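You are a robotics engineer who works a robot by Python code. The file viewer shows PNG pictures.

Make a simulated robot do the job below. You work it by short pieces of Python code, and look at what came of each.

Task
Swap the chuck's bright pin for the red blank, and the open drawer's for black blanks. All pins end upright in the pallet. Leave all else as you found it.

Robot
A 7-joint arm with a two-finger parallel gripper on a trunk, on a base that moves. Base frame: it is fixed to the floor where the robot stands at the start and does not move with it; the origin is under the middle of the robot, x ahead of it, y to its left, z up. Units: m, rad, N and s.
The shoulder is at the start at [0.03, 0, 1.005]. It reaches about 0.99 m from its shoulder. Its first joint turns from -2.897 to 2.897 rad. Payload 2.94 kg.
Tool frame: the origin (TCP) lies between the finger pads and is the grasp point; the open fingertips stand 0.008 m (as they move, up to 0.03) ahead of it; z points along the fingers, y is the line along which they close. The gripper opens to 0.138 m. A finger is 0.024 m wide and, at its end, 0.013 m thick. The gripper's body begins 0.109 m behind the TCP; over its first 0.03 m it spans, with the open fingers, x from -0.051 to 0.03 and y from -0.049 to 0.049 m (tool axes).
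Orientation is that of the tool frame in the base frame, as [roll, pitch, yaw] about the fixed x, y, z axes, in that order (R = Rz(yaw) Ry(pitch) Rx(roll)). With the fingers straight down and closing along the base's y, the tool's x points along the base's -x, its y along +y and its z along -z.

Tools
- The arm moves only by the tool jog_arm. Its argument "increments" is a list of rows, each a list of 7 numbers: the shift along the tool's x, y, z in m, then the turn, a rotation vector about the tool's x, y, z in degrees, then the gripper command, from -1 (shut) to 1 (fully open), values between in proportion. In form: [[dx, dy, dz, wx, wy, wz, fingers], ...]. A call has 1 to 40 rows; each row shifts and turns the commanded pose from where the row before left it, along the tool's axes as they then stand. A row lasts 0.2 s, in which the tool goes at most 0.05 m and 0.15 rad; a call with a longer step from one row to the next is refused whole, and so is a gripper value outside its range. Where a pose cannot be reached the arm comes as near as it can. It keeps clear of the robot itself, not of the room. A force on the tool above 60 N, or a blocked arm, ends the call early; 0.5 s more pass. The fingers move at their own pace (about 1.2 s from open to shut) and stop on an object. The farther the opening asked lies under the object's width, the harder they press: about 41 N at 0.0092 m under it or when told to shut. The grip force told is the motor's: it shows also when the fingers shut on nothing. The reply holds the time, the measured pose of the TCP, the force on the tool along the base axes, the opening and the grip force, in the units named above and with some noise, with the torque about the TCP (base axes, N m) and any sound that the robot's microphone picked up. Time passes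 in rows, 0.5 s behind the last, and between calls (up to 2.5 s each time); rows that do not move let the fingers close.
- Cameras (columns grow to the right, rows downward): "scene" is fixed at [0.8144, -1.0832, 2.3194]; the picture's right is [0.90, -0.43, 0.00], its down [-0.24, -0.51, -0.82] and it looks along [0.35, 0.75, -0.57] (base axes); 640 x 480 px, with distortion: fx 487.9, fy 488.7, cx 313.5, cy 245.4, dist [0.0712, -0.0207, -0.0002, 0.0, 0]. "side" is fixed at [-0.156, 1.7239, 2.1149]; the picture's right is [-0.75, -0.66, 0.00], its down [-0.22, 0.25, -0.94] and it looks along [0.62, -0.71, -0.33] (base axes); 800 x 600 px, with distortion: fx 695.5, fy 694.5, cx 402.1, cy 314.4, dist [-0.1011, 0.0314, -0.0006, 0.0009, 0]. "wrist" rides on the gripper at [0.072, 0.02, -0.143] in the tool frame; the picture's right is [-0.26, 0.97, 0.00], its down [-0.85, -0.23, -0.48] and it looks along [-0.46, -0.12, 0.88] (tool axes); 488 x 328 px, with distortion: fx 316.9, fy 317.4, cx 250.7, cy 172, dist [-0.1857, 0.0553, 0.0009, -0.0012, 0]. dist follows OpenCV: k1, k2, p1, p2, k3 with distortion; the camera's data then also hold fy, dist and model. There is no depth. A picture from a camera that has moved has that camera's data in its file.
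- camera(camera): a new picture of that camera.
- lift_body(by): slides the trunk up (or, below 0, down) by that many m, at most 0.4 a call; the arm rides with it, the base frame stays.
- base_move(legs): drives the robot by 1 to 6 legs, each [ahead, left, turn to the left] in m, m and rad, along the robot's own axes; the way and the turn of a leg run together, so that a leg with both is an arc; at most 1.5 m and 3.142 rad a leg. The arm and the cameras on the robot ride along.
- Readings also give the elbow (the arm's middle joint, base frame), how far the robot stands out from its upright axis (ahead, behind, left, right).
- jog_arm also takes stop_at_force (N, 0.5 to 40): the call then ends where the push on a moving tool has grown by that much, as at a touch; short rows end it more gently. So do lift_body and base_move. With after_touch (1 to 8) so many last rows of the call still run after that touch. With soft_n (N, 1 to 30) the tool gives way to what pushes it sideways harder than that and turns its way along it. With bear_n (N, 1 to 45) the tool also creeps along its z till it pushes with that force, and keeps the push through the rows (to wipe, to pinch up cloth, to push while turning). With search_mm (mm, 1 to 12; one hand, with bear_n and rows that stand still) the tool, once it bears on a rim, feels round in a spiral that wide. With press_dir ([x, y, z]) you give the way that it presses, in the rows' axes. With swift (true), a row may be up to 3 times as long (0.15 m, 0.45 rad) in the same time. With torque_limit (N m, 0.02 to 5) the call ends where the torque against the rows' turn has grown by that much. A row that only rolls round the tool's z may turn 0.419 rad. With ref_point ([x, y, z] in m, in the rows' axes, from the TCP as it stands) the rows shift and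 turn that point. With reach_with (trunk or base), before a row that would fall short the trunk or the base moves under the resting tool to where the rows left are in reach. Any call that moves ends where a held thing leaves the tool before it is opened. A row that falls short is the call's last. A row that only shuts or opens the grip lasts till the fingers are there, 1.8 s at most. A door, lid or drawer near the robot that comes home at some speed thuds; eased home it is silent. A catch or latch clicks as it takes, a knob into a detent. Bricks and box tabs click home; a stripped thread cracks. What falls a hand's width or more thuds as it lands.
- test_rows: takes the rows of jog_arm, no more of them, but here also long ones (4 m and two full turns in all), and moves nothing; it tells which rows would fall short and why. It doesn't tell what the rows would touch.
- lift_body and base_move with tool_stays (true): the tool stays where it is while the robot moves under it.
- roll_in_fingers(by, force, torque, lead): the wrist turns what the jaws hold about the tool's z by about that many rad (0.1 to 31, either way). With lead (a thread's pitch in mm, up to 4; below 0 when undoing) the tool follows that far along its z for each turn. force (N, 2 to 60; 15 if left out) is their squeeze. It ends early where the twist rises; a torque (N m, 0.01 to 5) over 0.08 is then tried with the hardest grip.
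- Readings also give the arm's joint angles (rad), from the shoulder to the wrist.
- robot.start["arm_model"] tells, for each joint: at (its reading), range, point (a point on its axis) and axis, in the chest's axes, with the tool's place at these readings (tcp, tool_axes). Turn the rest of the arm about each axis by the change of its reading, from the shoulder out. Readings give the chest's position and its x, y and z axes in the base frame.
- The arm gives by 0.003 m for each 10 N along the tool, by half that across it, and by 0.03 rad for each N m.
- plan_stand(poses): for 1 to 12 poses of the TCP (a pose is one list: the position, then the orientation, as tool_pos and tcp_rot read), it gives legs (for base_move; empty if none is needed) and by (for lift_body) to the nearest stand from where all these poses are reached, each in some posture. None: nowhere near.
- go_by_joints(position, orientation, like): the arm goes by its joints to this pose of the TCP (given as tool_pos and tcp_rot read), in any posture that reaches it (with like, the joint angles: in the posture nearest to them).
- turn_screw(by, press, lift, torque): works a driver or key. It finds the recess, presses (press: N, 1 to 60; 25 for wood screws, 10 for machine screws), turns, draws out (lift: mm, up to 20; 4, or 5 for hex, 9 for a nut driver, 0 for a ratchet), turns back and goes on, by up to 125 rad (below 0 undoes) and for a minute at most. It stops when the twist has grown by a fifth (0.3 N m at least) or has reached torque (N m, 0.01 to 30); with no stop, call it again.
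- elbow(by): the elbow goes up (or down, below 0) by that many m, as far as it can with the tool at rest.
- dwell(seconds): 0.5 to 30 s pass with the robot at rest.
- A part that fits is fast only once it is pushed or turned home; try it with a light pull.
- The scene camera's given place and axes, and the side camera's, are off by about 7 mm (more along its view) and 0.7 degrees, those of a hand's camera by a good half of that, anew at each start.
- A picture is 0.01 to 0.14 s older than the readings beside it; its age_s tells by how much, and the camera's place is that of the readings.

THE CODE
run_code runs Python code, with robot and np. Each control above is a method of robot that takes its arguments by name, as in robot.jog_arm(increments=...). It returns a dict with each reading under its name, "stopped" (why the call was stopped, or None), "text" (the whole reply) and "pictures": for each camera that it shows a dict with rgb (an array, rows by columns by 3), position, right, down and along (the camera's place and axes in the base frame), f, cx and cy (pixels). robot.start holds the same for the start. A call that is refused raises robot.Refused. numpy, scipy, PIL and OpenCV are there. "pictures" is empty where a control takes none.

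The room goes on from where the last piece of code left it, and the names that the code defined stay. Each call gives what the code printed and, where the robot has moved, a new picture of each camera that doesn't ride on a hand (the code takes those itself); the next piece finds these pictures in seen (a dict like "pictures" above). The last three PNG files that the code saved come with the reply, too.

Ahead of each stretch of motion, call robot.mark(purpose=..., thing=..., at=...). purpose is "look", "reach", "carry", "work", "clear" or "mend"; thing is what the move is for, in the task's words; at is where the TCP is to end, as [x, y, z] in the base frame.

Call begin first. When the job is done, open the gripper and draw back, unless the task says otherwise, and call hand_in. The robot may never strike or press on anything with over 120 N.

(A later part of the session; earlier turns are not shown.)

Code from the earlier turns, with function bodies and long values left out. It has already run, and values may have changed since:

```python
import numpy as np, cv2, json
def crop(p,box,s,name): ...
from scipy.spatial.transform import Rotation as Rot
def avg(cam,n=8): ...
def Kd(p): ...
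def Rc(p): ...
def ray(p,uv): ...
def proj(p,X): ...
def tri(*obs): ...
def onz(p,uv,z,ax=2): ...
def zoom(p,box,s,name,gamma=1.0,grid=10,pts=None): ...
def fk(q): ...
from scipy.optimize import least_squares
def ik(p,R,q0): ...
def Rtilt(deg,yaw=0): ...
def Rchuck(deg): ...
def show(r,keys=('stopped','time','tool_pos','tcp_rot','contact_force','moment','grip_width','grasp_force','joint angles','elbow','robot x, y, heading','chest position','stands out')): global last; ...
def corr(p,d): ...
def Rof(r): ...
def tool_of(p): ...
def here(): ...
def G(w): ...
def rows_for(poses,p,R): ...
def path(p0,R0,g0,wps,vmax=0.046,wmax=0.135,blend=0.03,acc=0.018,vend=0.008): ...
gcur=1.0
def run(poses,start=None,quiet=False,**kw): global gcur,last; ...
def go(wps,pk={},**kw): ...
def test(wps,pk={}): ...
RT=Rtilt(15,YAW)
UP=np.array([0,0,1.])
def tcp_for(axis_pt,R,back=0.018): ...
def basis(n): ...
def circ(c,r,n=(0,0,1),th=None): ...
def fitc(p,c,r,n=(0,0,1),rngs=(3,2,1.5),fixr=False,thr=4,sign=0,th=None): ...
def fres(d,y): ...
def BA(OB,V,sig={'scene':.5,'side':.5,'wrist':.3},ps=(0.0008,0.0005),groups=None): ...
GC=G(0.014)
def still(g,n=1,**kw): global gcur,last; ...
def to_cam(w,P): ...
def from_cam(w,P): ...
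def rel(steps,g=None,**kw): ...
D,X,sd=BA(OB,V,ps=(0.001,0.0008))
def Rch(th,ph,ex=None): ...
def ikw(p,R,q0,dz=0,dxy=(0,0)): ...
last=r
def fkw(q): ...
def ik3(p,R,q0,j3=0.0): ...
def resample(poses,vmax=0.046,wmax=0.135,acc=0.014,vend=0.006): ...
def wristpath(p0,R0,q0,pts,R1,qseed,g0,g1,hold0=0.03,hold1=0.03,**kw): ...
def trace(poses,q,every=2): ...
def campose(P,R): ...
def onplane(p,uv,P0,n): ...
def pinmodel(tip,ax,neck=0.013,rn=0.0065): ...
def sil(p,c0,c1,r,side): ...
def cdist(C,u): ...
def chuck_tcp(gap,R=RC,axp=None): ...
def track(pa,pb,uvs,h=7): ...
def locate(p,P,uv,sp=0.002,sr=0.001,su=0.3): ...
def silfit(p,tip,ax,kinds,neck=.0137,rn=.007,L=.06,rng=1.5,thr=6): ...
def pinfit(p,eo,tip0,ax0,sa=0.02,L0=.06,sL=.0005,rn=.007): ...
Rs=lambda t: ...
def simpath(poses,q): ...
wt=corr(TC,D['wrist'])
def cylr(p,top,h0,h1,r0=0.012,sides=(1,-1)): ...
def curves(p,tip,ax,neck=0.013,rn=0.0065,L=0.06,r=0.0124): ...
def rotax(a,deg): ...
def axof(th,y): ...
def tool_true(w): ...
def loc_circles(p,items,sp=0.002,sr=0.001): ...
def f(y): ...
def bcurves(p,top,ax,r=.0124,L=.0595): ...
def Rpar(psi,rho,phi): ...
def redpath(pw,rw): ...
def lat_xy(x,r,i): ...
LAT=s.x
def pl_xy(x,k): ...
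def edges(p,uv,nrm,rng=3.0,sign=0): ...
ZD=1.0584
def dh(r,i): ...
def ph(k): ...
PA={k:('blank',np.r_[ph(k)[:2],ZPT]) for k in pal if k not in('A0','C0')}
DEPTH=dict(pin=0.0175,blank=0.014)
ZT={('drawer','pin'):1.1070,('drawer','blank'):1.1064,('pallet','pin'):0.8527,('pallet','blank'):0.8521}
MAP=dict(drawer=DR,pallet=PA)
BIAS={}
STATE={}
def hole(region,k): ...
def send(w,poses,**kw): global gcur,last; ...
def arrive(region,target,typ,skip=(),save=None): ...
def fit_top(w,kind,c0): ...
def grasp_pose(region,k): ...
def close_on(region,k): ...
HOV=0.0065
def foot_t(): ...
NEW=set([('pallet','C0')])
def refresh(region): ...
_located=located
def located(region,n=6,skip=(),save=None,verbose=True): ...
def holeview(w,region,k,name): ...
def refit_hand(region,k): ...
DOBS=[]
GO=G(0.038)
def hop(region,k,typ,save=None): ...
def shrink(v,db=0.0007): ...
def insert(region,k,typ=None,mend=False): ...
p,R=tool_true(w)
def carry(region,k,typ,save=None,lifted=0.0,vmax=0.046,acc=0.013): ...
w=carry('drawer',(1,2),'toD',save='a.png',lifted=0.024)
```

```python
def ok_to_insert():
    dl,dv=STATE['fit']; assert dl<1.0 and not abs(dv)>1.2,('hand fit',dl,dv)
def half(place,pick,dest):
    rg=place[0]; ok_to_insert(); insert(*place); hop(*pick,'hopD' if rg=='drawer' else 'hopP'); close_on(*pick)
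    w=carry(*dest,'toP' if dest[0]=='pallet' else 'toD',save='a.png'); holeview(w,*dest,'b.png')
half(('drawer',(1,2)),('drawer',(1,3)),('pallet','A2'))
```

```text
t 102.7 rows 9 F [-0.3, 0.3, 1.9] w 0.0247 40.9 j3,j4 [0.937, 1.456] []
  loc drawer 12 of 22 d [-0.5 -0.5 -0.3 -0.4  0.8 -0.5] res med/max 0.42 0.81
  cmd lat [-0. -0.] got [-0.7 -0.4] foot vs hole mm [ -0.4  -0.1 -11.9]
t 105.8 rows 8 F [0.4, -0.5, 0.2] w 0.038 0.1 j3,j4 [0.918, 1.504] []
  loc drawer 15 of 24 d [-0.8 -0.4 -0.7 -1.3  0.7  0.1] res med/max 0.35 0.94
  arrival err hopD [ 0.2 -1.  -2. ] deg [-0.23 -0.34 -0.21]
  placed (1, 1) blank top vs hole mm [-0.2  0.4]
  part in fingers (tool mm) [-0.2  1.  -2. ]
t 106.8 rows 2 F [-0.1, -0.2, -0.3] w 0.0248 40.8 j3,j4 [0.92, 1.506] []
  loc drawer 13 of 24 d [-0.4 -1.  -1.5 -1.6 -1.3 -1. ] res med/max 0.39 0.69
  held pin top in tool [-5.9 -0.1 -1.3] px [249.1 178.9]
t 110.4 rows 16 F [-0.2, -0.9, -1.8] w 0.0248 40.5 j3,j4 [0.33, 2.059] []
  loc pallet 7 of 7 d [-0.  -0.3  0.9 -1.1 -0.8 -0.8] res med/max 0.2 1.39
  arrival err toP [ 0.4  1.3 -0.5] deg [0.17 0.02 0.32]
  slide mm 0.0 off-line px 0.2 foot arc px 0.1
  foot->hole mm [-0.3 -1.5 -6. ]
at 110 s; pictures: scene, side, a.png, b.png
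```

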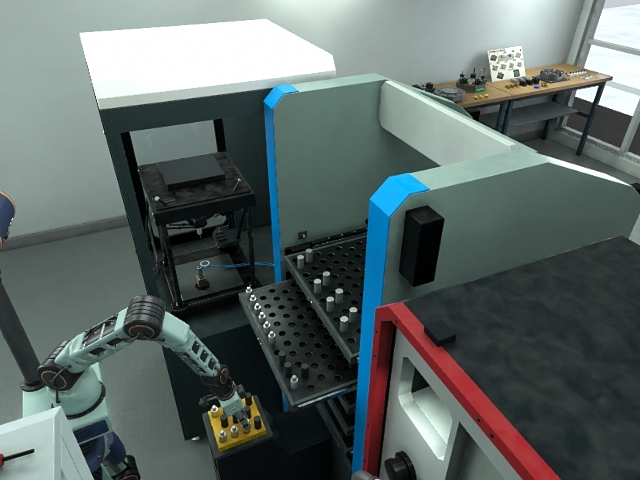

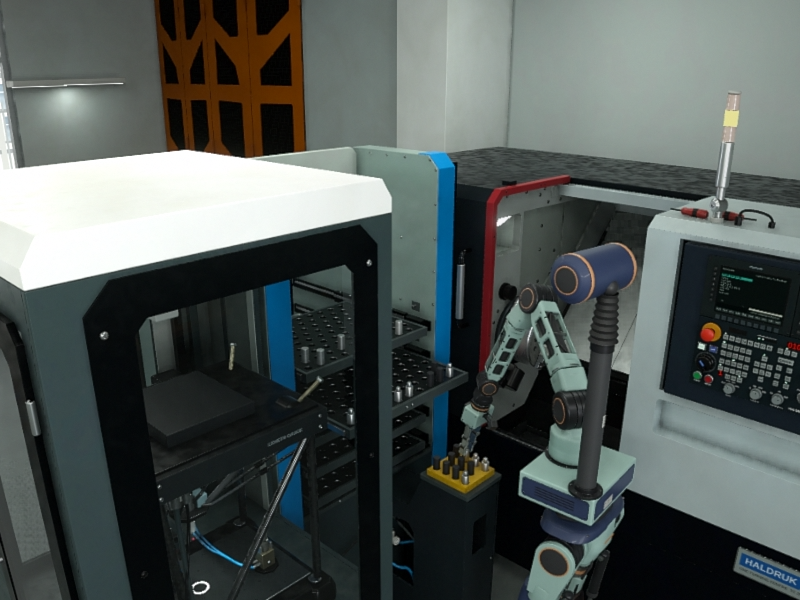

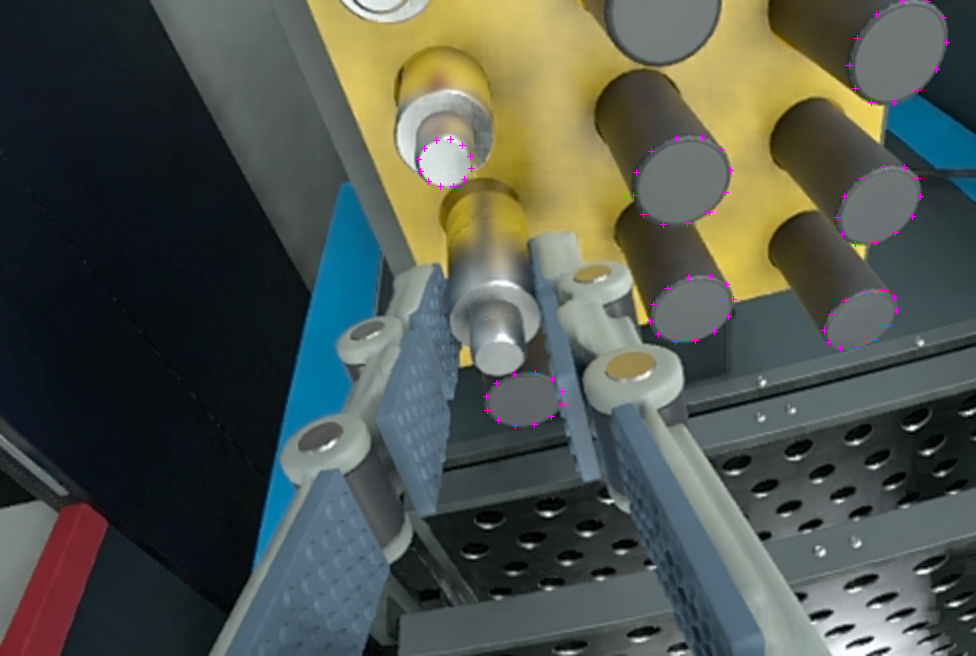

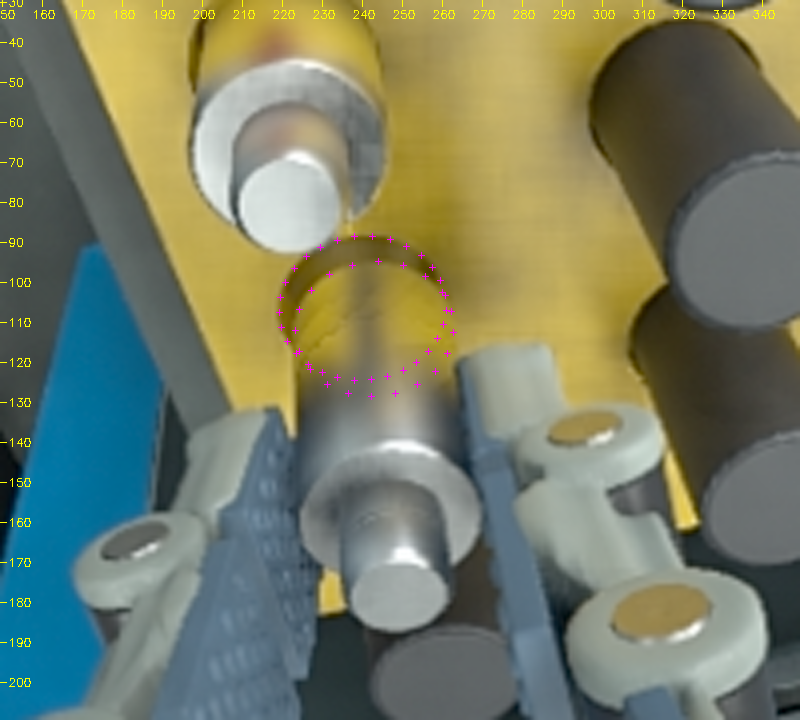

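```python
BIAS['hopD'][2]=0.0
def insert(region,k,typ=None,mend=False):
    w=STATE['w']; p,R=tool_true(w); off=STATE['off']; h=-off[2]; dep=0.0155 if region=='pallet' else 0.012
    assert np.linalg.norm(off[:2])<0.006 and -0.002<h<0.012
    lat=np.r_[shrink(off[:2]),0]
    if mend or h<0.002: first=[(0.4,min(h-0.0012,0)),(1,min(h-0.0012,0))]
    else: first=[(0.6,max(h-0.004,0.0005)),(1,max(h-0.0018,0.001))]
    zs=first+[(1,z) for z in [h+0.0008]+list(np.linspace(h+0.0008,h+dep-0.002,4 if region=='pallet' else 3)[1:])+[h+dep,h+dep+0.0015,h+dep+0.003]]
    r=send(w,[(p+a*lat-z*UP,R,gcur) for a,z in zs],stop_at_force=4)
    w=located(region,skip=(k,)); STATE['w']=w; p2,R=tool_true(w); e=p2+R@foot_t()-hole(region,k); print('  cmd lat',(lat[:2]*1e3).round(1),'got',((p2-p)[:2]*1e3).round(1),'foot vs hole mm',(e*1e3).round(1))
    assert -e[2]>dep-0.003,'not in'
    STATE['pre']=0.0 if r['stopped'] else float(np.clip(p2[2]-(p[2]-zs[-1][1]),0,0.003))
    kind=STATE['kind']; top=p2+R@STATE['top']; MAP[region][k]=(kind,np.r_[top[:2],ZT[region,kind]]); STATE['placed']=(region,k)
def hop(region,k,typ,save=None):
    w=STATE['w']; p,R=tool_true(w); tgt=grasp_pose(region,k); g=tgt-BIAS.get(typ,np.zeros(3))+0.7*STATE['pre']*UP; NEW.add(STATE['placed'])
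    zc=ZT[region,'pin']+0.029+0.016+STATE['pre']; g0=G(0.0342)
    ps=[(p,R,g0)]+[(a,b,g0 if i<1 else GO) for i,(a,b,c) in enumerate(path(p,R,g0,[(np.r_[p[:2],zc],R,GO,0.016),(np.r_[g[:2],zc],RT,GO,0.016),(g,RT,GO)],acc=0.011,vend=0.004,vmax=0.04))]
    robot.mark(purpose='reach',thing={'pin':"drawer's bright pin",'blank':'black blank'}[MAP[region][k][0]],at=tgt.tolist())
    r=send(w,ps); assert r['stopped'] is None and np.linalg.norm(r['contact_force'])<3
    arrive(region,tgt,typ,save=save); refresh(region)
def close_on(region,k):
    kind,top=MAP[region][k]; w=STATE['w']; p,R=tool_true(w)
    c=fit_top(w,kind,top); e=R.T@(c-DEPTH[kind]*UP-p)-[0,0,.018]; print('  part in fingers (tool mm)',(e*1e3).round(1))
    assert abs(e[1])<0.005 and abs(e[0])<0.005 and abs(e[2])<0.004
    dy=float(shrink(e[1],0.0005))
    poses=[(p+R[:,1]*dy,R,G(0.033)),(p+R[:,1]*dy,R,GC)] if abs(e[1])>0.001 else [(p,R,GC)]
    r=send(w,poses); assert 0.0235<r['grip_width']<0.026 and r['grasp_force']>30,'grip'
    assert np.linalg.norm(r['contact_force'])<15
    w=located(region,skip=(k,)); assert w['n']>=2; p,R=tool_true(w); c=fit_top(w,kind,c)
    STATE.update(w=w,kind=kind,top=R.T@(c-p),ax=R.T@-UP,px=proj(w,c)[0]); del MAP[region][k]; NEW.discard((region,k))
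    print('  held',kind,'top in tool',(STATE['top']*1e3).round(1),'px',STATE['px'].round(1))
half(('pallet','A2'),('pallet','A3'),('drawer',(1,3)))
```

```text
t 112.7 rows 9 F [-0.2, -1.3, -1.3] w 0.0248 40.7 j3,j4 [0.178, 2.044] ['stopped in row 9: the force on the tool changed by as much a']
  loc pallet 7 of 7 d [-0.2 -0.3  0.4 -0.3 -1.2 -0.1] res med/max 0.39 0.56
  cmd lat [-0.  -0.8] got [-0.4 -0.4] foot vs hole mm [ -0.1   1.  -14.9]
t 114.8 rows 8 F [1.2, 0.3, -0.2] w 0.038 0.1 j3,j4 [0.428, 1.908] []
  loc pallet 4 of 5 d [-0.  -0.1  0.1  0.   0.4 -0.6] res med/max 0.36 0.56
  arrival err hopP [-0.9  0.6 -1.2] deg [-0.15  0.05 -0.32]
  placed A2 pin top vs hole mm [0.1 0.9]
  part in fingers (tool mm) [-1.3 -0.4 -0.9]
t 115.6 rows 1 F [0.2, -0.6, -0.1] w 0.0248 40.9 j3,j4 [0.426, 1.908] ['mean force: [0.16, 0.02, 0.24]']
  loc pallet 4 of 5 d [-0.  -0.2  0.2  0.1  0.4 -0.5] res med/max 0.34 0.54
  held blank top in tool [-4.6 -0.   3.5] px [248.6 171.9]
t 119.4 rows 17 F [0.3, -0.4, -3.0] w 0.0248 40.1 j3,j4 [0.942, 1.471] []
  loc drawer 17 of 27 d [-0.5 -0.4 -0.8 -1.   0.  -1.3] res med/max 0.32 0.66
  arrival err toD [-0.2 -2.2  2.8] deg [ 0.37 -0.14  0.21]
  slide mm 0.0 off-line px 0.0 foot arc px 0.1
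  foot->hole mm [ 0.1  1.8 -9.3]
at 119 s; pictures: scene, side, a.png, b.png
```

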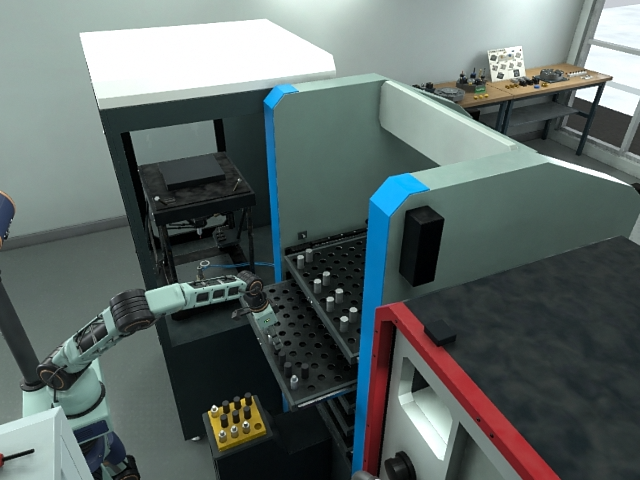

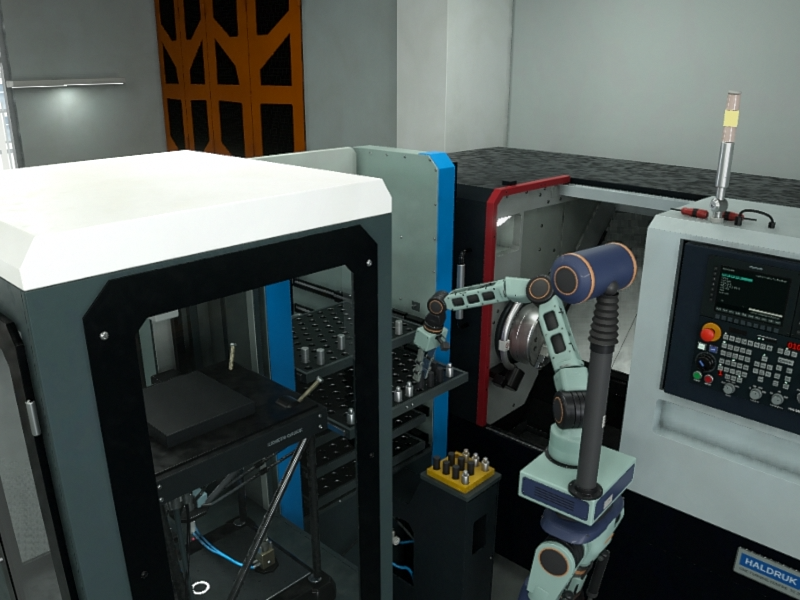

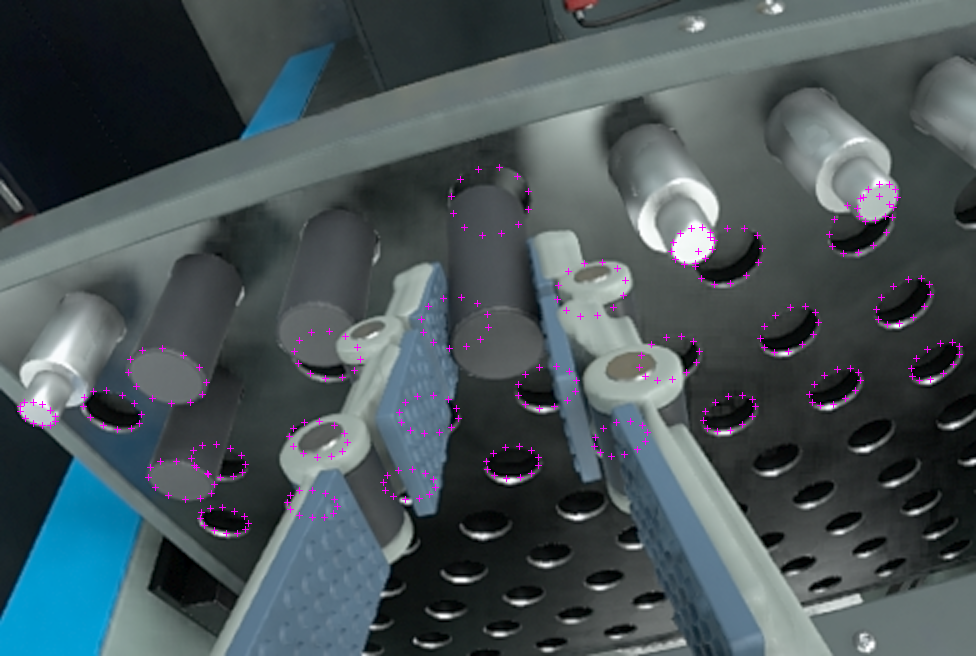

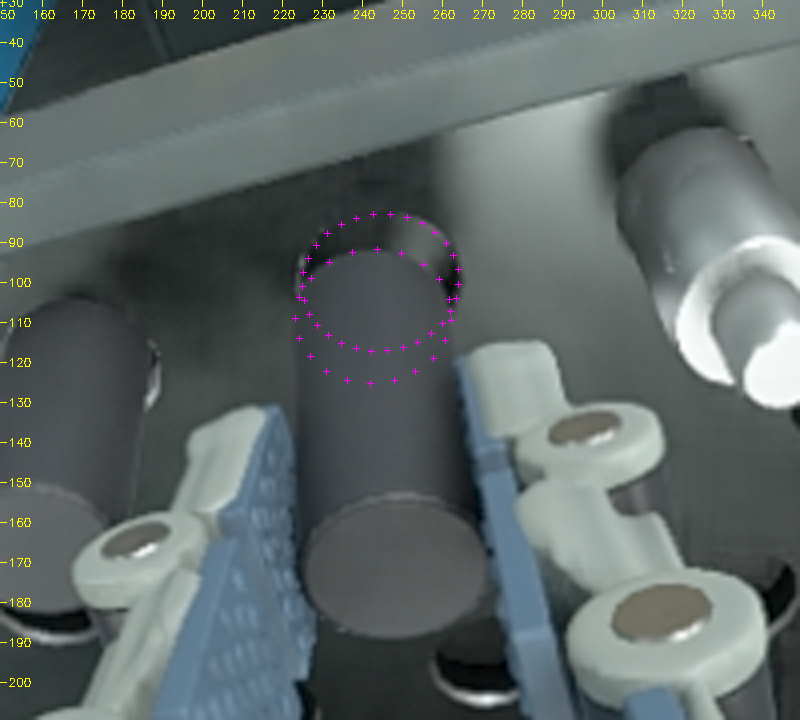

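```python
def refit_lattice():
    global LAT
    def f(x):
        r=[]
        for j,w in enumerate(DOBS):
            d=x[5+6*j:11+6*j]; c=corr(w['raw'],D['wrist']+d); ks=[k for k in w['obs'] if k[0]>1 and k!=(2,1)]
            r+=[((proj(c,[np.r_[lat_xy(x,*k),ZD] for k in ks])-np.array([w['obs'][k] for k in ks]))/.35).ravel(),d[:3]/.0008,d[3:]/.001]
        return np.concatenate(r+[(x[:5]-LAT0)/[.0003,.0003,.002,.0002,.0002]])
    s=least_squares(f,np.r_[LAT,np.zeros(6*len(DOBS))],x_scale=1e-3,loss='soft_l1'); return s.x[:5]
LAT0=LAT.copy(); L2=refit_lattice(); print(LAT,L2,[(lat_xy(L2,1,i)-lat_xy(LAT,1,i)).round(4) for i in (0,3,6,9)])
print({k:v for k,v in BIAS.items() if '#' not in k})
DEL=np.zeros(3); BIAS['toD']=BIAS['toD']+[0,0.002,-0.0003]; BIAS['toP']=BIAS['toP']-[0,0.002,0]
half(('drawer',(1,3)),('drawer',(1,4)),('pallet','A3'))
```

```text
[ 1.2078 -0.1122 -0.0377  0.0468  0.0532] [ 1.2078 -0.1121 -0.0362  0.047   0.053 ] [array([0.    , 0.0001]), array([-0.0002, -0.0006]), array([-0.0005, -0.0012]), array([-0.0007, -0.0018])]
{'toP': array([ 0.0003,  0.0009, -0.0007]), 'inP': array([0.0001, 0.0004, 0.    ]), 'hopP': array([ 0.0005,  0.0002, -0.0003]), 'toD': array([-0.0009, -0.0028,  0.0005]), 'inD': array([0.0005, 0.0003, 0.    ]), 'hopD': array([ 0.    , -0.0007,  0.    ])}
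t 121.7 rows 8 F [0.3, -1.4, -0.7] w 0.0248 40.6 j3,j4 [0.934, 1.494] ['stopped in row 8: the force on the tool changed by as much a']
  loc drawer 13 of 25 d [-0.8 -0.6 -0.5  0.  -0.  -1. ] res med/max 0.29 0.68
  cmd lat [0.  1.1] got [0.7 1.9] foot vs hole mm [  0.7   0.  -12.1]
t 123.9 rows 8 F [0.8, -0.5, -0.2] w 0.0379 0.0 j3,j4 [0.908, 1.504] []
  loc drawer 15 of 26 d [-1.  -0.8 -0.9 -0.4  0.4 -0.4] res med/max 0.35 0.74
  arrival err hopD [ 0.6  0.1 -0.6] deg [-0.07  0.04 -0.35]
  placed (1, 2) blank top vs hole mm [-0.7 -0.5]
  part in fingers (tool mm) [ 0.4 -0.1 -0.7]
t 124.7 rows 1 F [0.2, -0.7, 0.3] w 0.0246 40.5 j3,j4 [0.911, 1.504] ['mean force: [-0.46, -0.08, -0.08]']
  loc drawer 13 of 26 d [-0.7 -0.6 -0.4 -1.   0.8 -0.5] res med/max 0.35 1.35
  held pin top in tool [-4.6 -0.  -1.7] px [248.6 177. ]
t 128.2 rows 16 F [0.8, -0.3, -1.9] w 0.0246 40.8 j3,j4 [0.476, 1.925] []
  loc pallet 4 of 4 d [ 0.1 -0.1  0.4 -0.1  0.4 -0.3] res med/max 0.29 0.49
  arrival err toP [-2.4  3.9  1.7] deg [ 0.07  0.32 -0.4 ]
  slide mm 0.0 off-line px 0.0 foot arc px 0.4
  foot->hole mm [ 2.7 -3.9 -8.1]
at 128 s; pictures: scene, side, a.png, b.png
```

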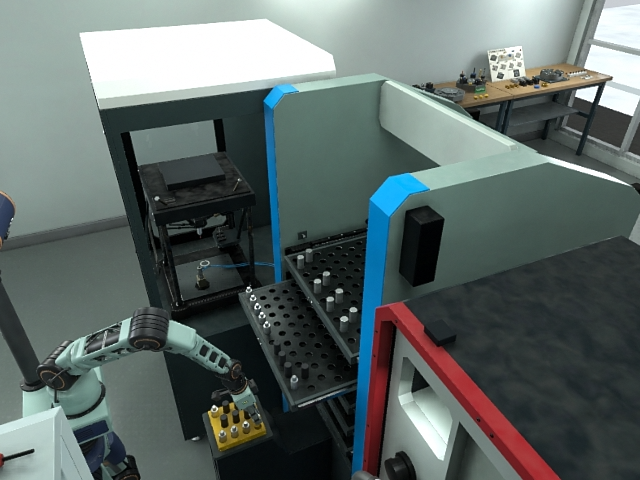

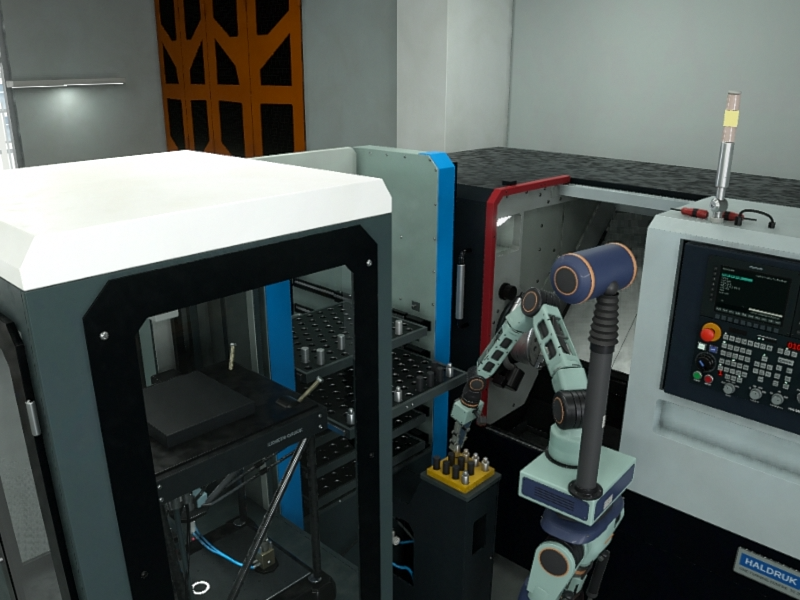

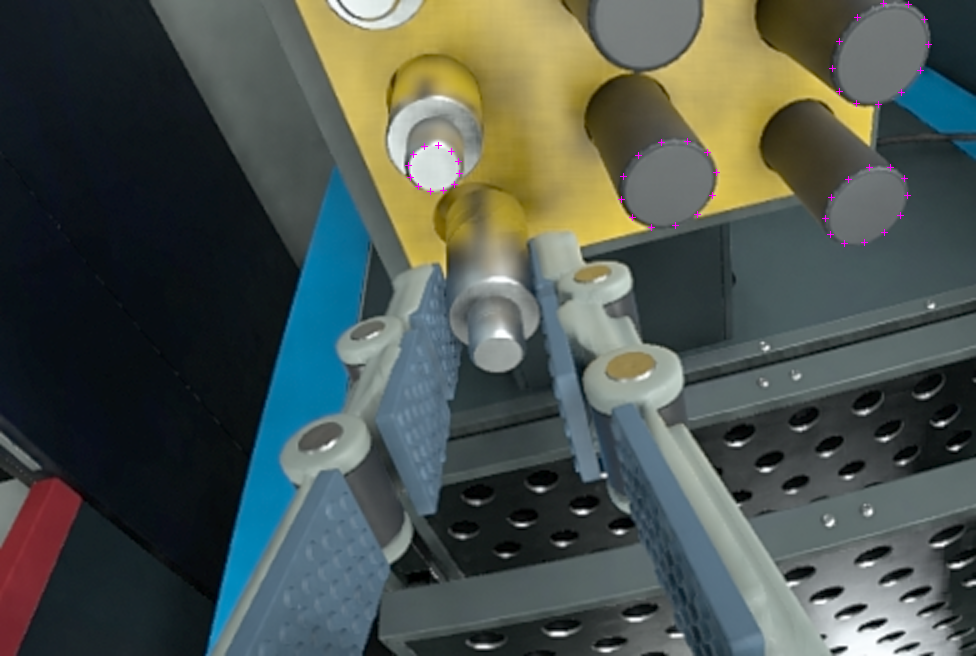

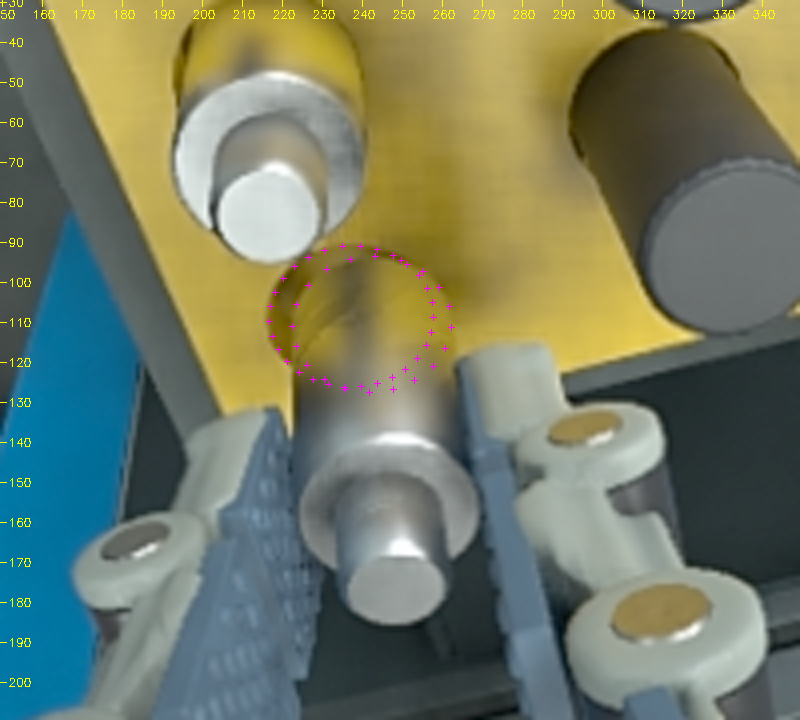

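```python
def skew(v): return np.array([[0,-v[2],v[1]],[v[2],0,-v[0]],[-v[1],v[0],0]])
NZ=np.diag([.0009**2]*3+[np.radians(.22)**2]*3)
p,R=tool_true(STATE['w']); KF=dict(p=p.copy(),R=R.copy(),P=NZ.copy(),fresh=False,stop=False)
def kf_update(w):
    if not KF['fresh']: return
    p,R=tool_true(w); KF['fresh']=False
    if KF['stop']: KF['p'][2]=p[2]; KF['P'][2,:]=0; KF['P'][:,2]=0; KF['P'][2,2]=.001**2; KF['stop']=False
    N=NZ.copy()
    if KF.pop('contact',False): N[:3,:3]*=6; N[2,2]=.004**2
    z=np.r_[p-KF['p'],Rot.from_matrix(R@KF['R'].T).as_rotvec()]; K=KF['P']@np.linalg.inv(KF['P']+N); x=K@z
    KF['p']=KF['p']+x[:3]; KF['R']=Rot.from_rotvec(x[3:]).as_matrix()@KF['R']; KF['P']=(np.eye(6)-K)@KF['P']
def send(w,poses,absolute=False,**kw):
    """absolute: poses are commanded as they are; else they are offsets from the located pose"""
    global gcur,last
    if not absolute:
        p,R=tool_true(w); poses=[(KF['p']+P-p,KF['R'],g) for P,Q,g in poses]
    r=robot.jog_arm(increments=rows_for(poses,KF['p'],KF['R']),**kw); last=r; gcur=poses[-1][2]
    d=poses[-1][0]-KF['p']; F=np.eye(6); F[:3,3:]=-skew(d); L=np.linalg.norm(d)
    KF['P']=F@KF['P']@F.T+np.diag([(.0001+.0015*L)**2]*3+[np.radians(.01+.06*L)**2]*3)
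    KF.update(p=poses[-1][0].copy(),R=poses[-1][1].copy(),fresh=L>0.005,stop=bool(r['stopped']),contact='stop_at_force' in kw)
    ex=[l for l in r['text'].split('\n') if l.split(':')[0] not in ('time','tool_pos','tcp_rot','contact_force','moment','grip_width','grasp_force','joint angles','elbow','trunk travel left (down, up)','robot x, y, heading','stands out','chest position','chest axes','mean force') and not l.startswith('joints allow')]
    print('t',r['time'],'rows',len(poses),'F',r['contact_force'],'w',r['grip_width'],r['grasp_force'],'j3,j4',r['joint angles'][2:4],[e[:17]+' (force)' if 'as much as was asked' in e else e for e in ex])
    return r
def located(region,n=6,skip=(),save=None,verbose=True):
    w=_located(region,n,tuple(skip)+tuple(k for rg,k in NEW if rg==region),save,verbose)
    if w['n']>=2: kf_update(w)
    return w
def arrive(region,target,typ,skip=(),save=None):
    w=located(region,skip=skip,save=save); assert w['n']>=2,'few features'
    p,R=tool_true(w); e=p-target; print('  arrival err',typ,(e*1e3).round(1),'deg',np.degrees(Rot.from_matrix(R@RT.T).as_rotvec()).round(2),'cmd est err',((KF['p']-target)*1e3).round(1))
    STATE['w']=w; return w,e
def hop(region,k,typ,save=None):
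    w=STATE['w']; p,R=KF['p'].copy(),KF['R']; g=grasp_pose(region,k); NEW.add(STATE['placed'])
    zc=ZT[region,'pin']+0.029+0.016; g0=G(0.0342)
    ps=[(p,R,g0)]+[(a,b,g0 if i<1 else GO) for i,(a,b,c) in enumerate(path(p,R,g0,[(np.r_[p[:2],zc],R,GO,0.016),(np.r_[g[:2],zc],RT,GO,0.016),(g,RT,GO)],acc=0.011,vend=0.004,vmax=0.04))]
    robot.mark(purpose='reach',thing={'pin':"drawer's bright pin",'blank':'black blank'}[MAP[region][k][0]],at=g.tolist())
    r=send(w,ps,absolute=True); assert r['stopped'] is None and np.linalg.norm(r['contact_force'])<3
    arrive(region,g,typ,save=save); refresh(region)
def carry(region,k,typ,save=None):
    w=STATE['w']; p,R=KF['p'].copy(),KF['R']; H=hole(region,k)
    hv=H+HOV*UP-RT@foot_t(); g=gcur; pre=[0.004,0.010,0.017]
    if region=='pallet':
        pre=[0.004,0.009,0.015]
        wps=[(p+0.065*UP,R,g,0.025),(np.array([1.105,p[1]+0.22*(hv[1]-p[1]),1.16]),RT,g,0.06),(hv+0.08*UP,RT,g,0.035),(hv,RT,g)]
    elif p[2]<1.0:
        wps=[(p+0.08*UP,R,g,0.031),(np.array([1.10,hv[1]+0.22*(p[1]-hv[1]),1.175]),RT,g,0.07),(hv+0.058*UP,RT,g,0.03),(hv,RT,g)]
    else:
        wps=[(p+0.08*UP,R,g,0.015),(hv+0.072*UP,RT,g,0.015),(hv,RT,g)]
    ps=[(p+z*UP,R,g) for z in pre]+path(p+pre[-1]*UP,R,g,wps,acc=0.013,vend=0.005)
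    t=robot.test_rows(increments=rows_for(ps,p,R))['text']; assert 'every row' in t,t
    name={'pin':"drawer's bright pin",'blank':'black blank'}[STATE['kind']]
    robot.mark(purpose='carry',thing=name,at=(hv-(HOV+(0.0155 if region=='pallet' else 0.012))*UP).tolist())
    r=send(w,ps,absolute=True); assert r['stopped'] is None and 0.0235<r['grip_width']<0.026
    w,e=arrive(region,hv,typ,skip=(k,),save=save)
    if region=='drawer': DOBS.append(w)
    STATE['fit']=refit_hand(region,k); refresh(region)
    return w
half(('pallet','A3'),('pallet','B2'),('drawer',(1,4)))
```

```text
t 130.6 rows 9 F [-0.2, 0.0, -1.0] w 0.0246 40.7 j3,j4 [0.435, 1.89] ['stopped in row 9: (force)']
  loc pallet 4 of 4 d [-0.1 -0.1  0.3 -0.4  0.4  0.5] res med/max 0.38 0.61
  cmd lat [ 2.  -3.2] got [ 2.9 -4.9] foot vs hole mm [  0.2  -0.9 -15.1]
t 132.7 rows 8 F [0.4, -0.2, 0.2] w 0.0381 0.1 j3,j4 [0.197, 2.021] []
  loc pallet 7 of 7 d [-0.1  0.1 -0.1  0.2 -0.6  0.5] res med/max 0.19 1.19
  arrival err hopP [-0.1 -0.6 -1.3] deg [-0.02  0.02  0.2 ] cmd est err [-0.1 -0.3 -0.7]
  part in fingers (tool mm) [-0.4  0.7 -1.2]
t 133.5 rows 1 F [0.1, 0.1, 0.1] w 0.0248 40.3 j3,j4 [0.195, 2.021] []
  loc pallet 5 of 6 d [-0.1 -0.2  0.1  0.2 -0.5  0.4] res med/max 0.19 0.73
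  held blank top in tool [-3.8 -0.3  3.6] px [247.7 170.5]
t 137.3 rows 17 F [0.0, -0.7, -1.1] w 0.0248 40.6 j3,j4 [0.925, 1.485] []
  loc drawer 16 of 29 d [-0.9 -0.4 -0.5 -1.  -0.5 -1.5] res med/max 0.33 0.71
  arrival err toD [-0.7 -1.5  0.2] deg [0.07 0.03 0.15] cmd est err [-0.4 -0.8  0.2]
  slide mm 0.0 off-line px 0.6 foot arc px 0.3
  foot->hole mm [ 0.8  1.4 -6.7]
  placed (1, 3) blank top vs hole mm [0.1 0.1]
at 137 s; pictures: scene, side, a.png, b.png
```

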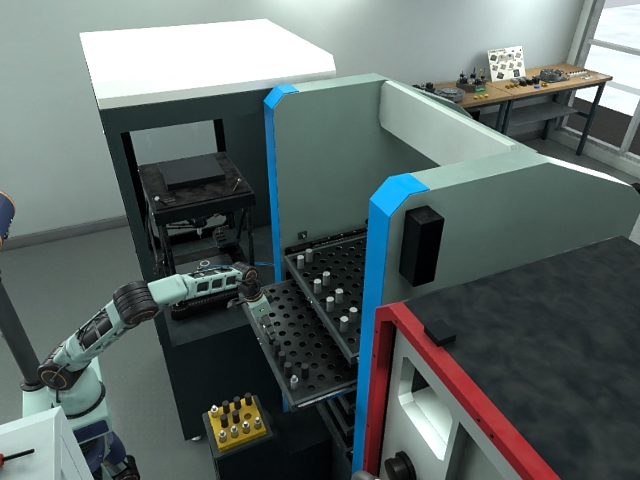

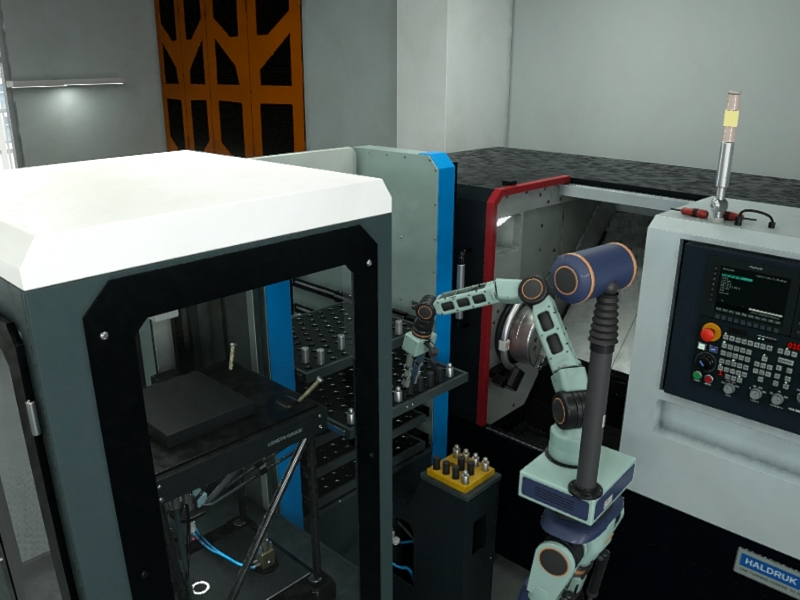

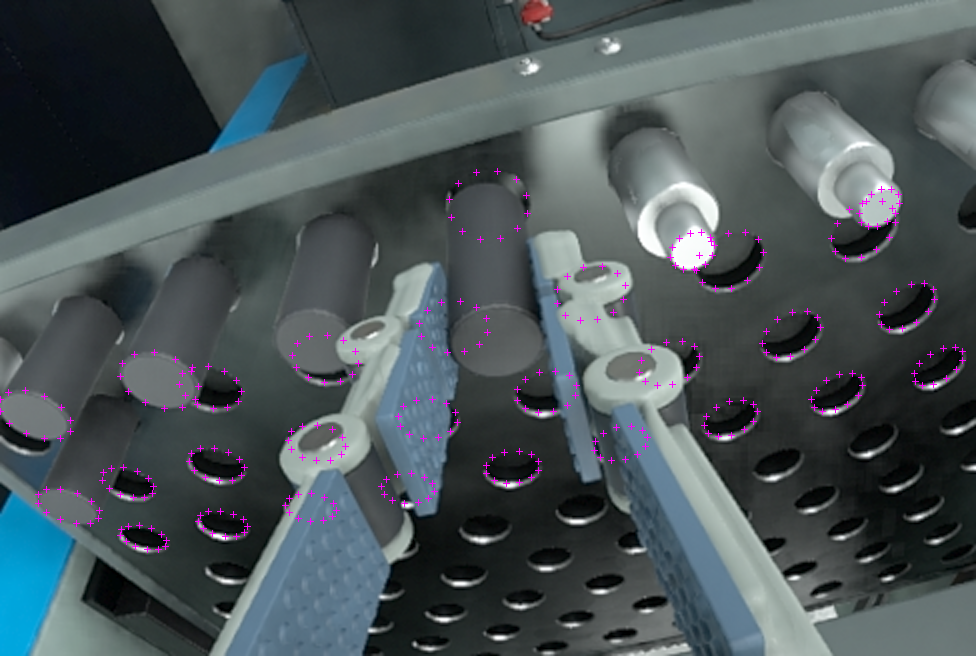

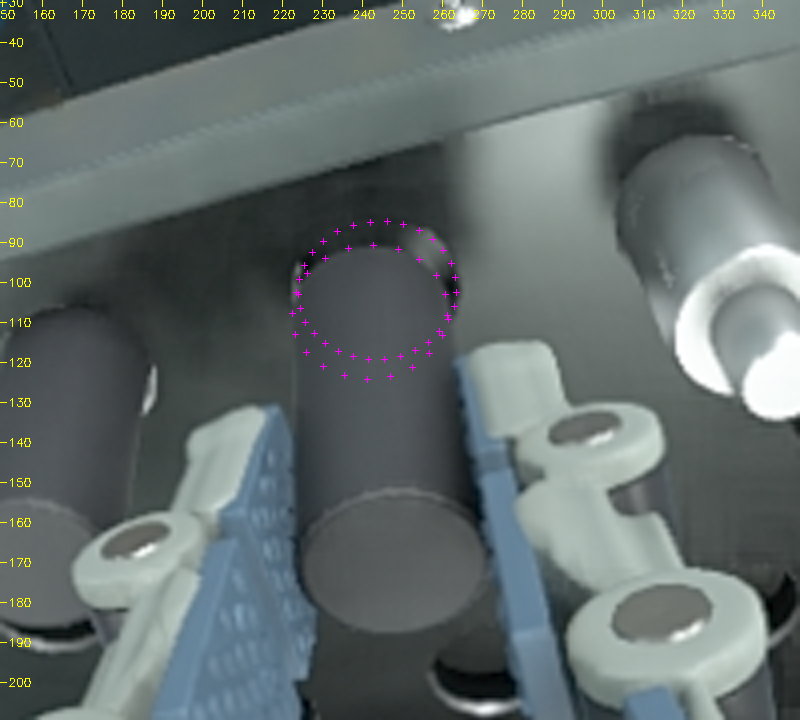

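```python
def shrink(v,db=0.0008): return np.sign(v)*np.maximum(np.abs(v)-db,0)
half(('drawer',(1,4)),('drawer',(1,5)),('pallet','B2'))
```

```text
t 139.6 rows 8 F [0.0, 0.1, -2.4] w 0.0248 40.7 j3,j4 [0.901, 1.504] ['stopped in row 8: (force)']
  loc drawer 15 of 28 d [-0.4 -0.7 -0.4 -0.7  0.9  0.4] res med/max 0.44 0.6
  cmd lat [0.  0.6] got [0.3 0.7] foot vs hole mm [ -0.4  -0.8 -11.9]
t 141.9 rows 8 F [-0.3, 0.1, -0.1] w 0.0381 0.0 j3,j4 [0.873, 1.496] []
  loc drawer 19 of 29 d [-0.4 -0.7 -1.8 -1.2  0.6 -0.6] res med/max 0.35 0.88
  arrival err hopD [ 0.  -0.2  0.5] deg [-0.01  0.06  0.2 ] cmd est err [-0.  -0.   0.3]
  part in fingers (tool mm) [0.1 0.2 0.5]
t 142.7 rows 1 F [-0.4, 0.4, 0.7] w 0.0247 40.9 j3,j4 [0.873, 1.496] []
  loc drawer 15 of 28 d [-0.3 -0.3 -1.8 -0.9  0.5 -0.3] res med/max 0.48 1.53
  held pin top in tool [-4.9  0.  -0.5] px [248.8 176.2]
t 146.5 rows 17 F [-0.1, -0.5, -1.2] w 0.0247 40.9 j3,j4 [0.318, 2.03] []
  loc pallet 5 of 5 d [-0.1 -0.1  0.2 -0.8 -0.5  0.6] res med/max 0.36 0.55
  arrival err toP [ 1.6  0.3 -0.9] deg [0.04 0.07 0.21] cmd est err [ 0.7  0.1 -0.4]
  slide mm 0.0 off-line px 0.1 foot arc px 0.5
  foot->hole mm [-1.6 -0.4 -5.6]
  placed A3 pin top vs hole mm [ 0.6 -1.2]
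at 147 s; pictures: scene, side, a.png, b.png
```

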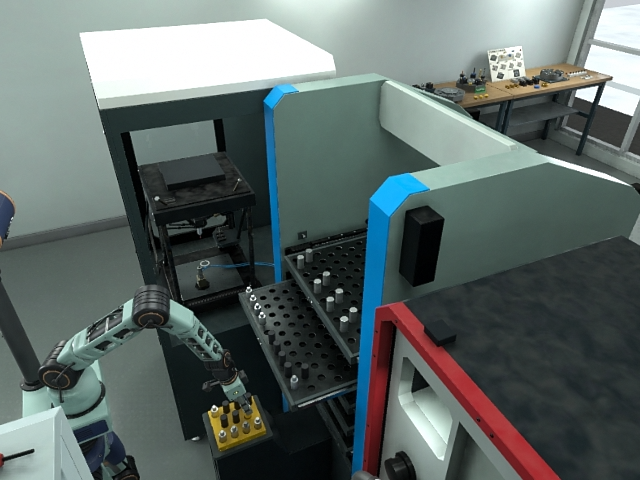

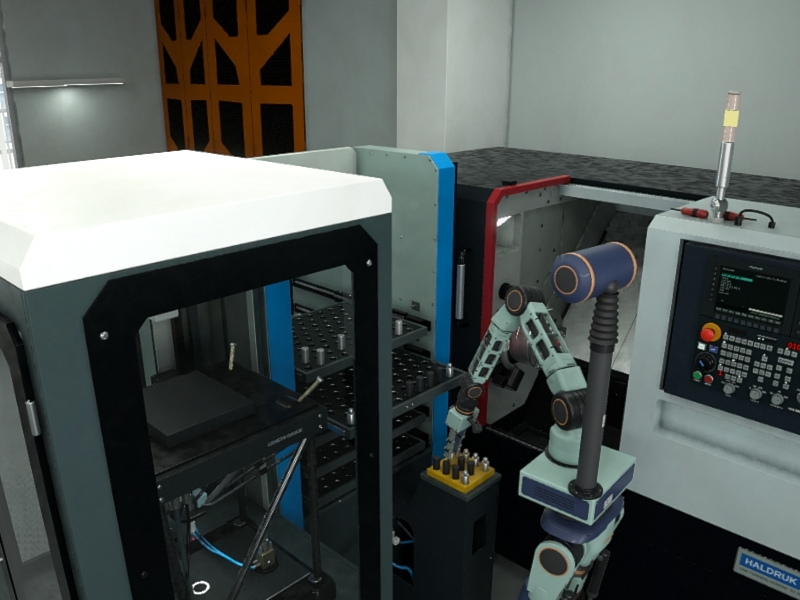

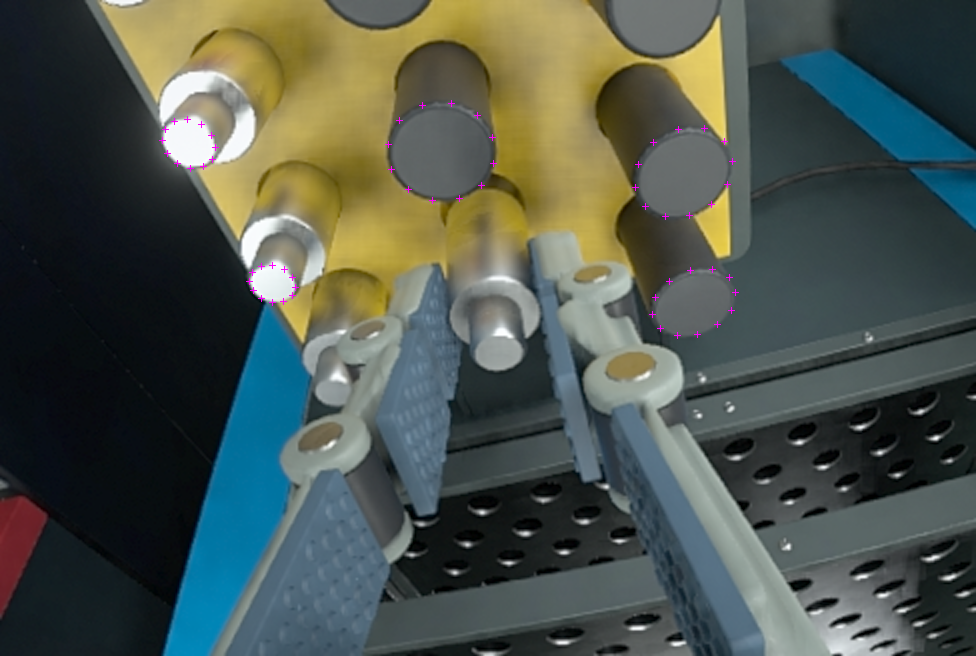

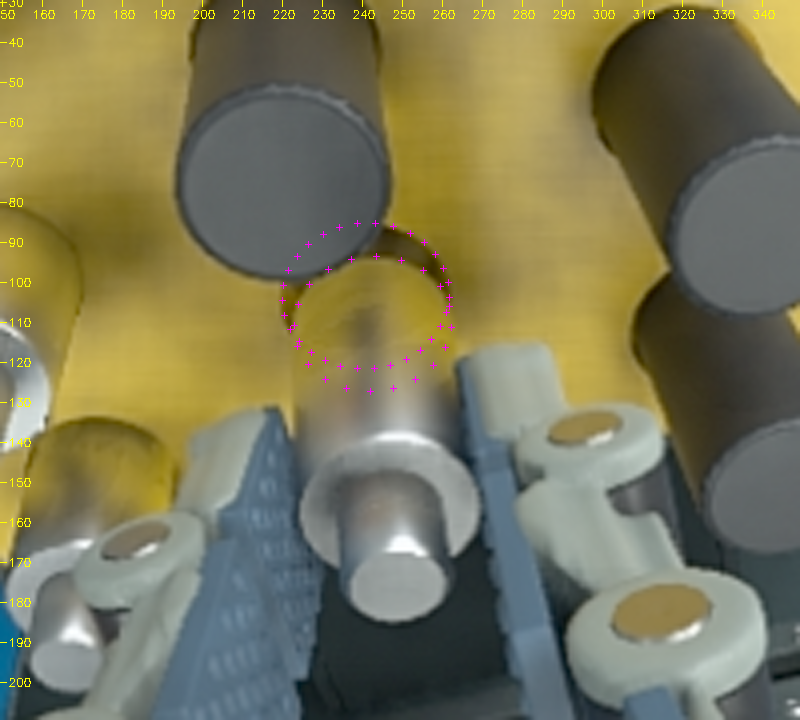

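```python
half(('pallet','B2'),('pallet','B1'),('drawer',(1,5)))
L2=refit_lattice(); print(LAT,L2,[(lat_xy(L2,1,i)-lat_xy(LAT,1,i)).round(4) for i in (0,3,6,9)])
```

```text
t 148.8 rows 9 F [-0.7, -0.1, -0.5] w 0.0247 40.7 j3,j4 [0.182, 2.016] ['stopped in row 9: (force)']
  loc pallet 6 of 7 d [-0.1 -0.  -0.  -0.1 -0.5  0.2] res med/max 0.3 0.34
  cmd lat [-0.8 -0. ] got [-1.  -0.3] foot vs hole mm [  0.6  -0.  -15.2]
t 151.1 rows 8 F [-0.5, 0.0, 0.4] w 0.0378 0.1 j3,j4 [-0.208, 2.157] []
  loc pallet 8 of 10 d [-0.  -0.1 -0.   0.5 -1.4 -0.4] res med/max 0.53 1.64
  arrival err hopP [ 0.9  0.5 -0.6] deg [-0.19 -0.03  0.11] cmd est err [ 0.3  0.1 -0.3]
  placed B2 pin top vs hole mm [ 0.4 -0.1]
  part in fingers (tool mm) [ 0.7 -0.5 -0.8]
t 151.9 rows 1 F [0.1, 0.3, 0.4] w 0.0249 41.6 j3,j4 [-0.208, 2.157] []
  loc pallet 6 of 9 d [-0.1 -0.3  0.2  0.6 -1.4 -0.5] res med/max 0.23 0.73
  held blank top in tool [-2.9 -0.1  3.8] px [247.5 168.7]
t 155.9 rows 18 F [0.1, -0.2, -2.6] w 0.0249 41.0 j3,j4 [0.901, 1.468] []
  loc drawer 20 of 31 d [-0.4 -0.4 -0.3 -1.  -0.1 -0.1] res med/max 0.26 0.71
  arrival err toD [-0.5 -0.3  1.3] deg [-0.08 -0.04  0.02] cmd est err [-0.3 -0.1  0.7]
  slide mm 0.0 off-line px 0.8 foot arc px 0.2
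  foot->hole mm [ 0.4  0.3 -7.8]
  placed (1, 4) blank top vs hole mm [-0.2  0.3]
[ 1.2078 -0.1122 -0.0377  0.0468  0.0532] [ 1.2079 -0.1121 -0.0368  0.047   0.0531] [array([0.0001, 0.0001]), array([-0.    , -0.0002]), array([-0.0002, -0.0005]), array([-0.0003, -0.0008])]
at 156 s; pictures: scene, side, a.png, b.png
```

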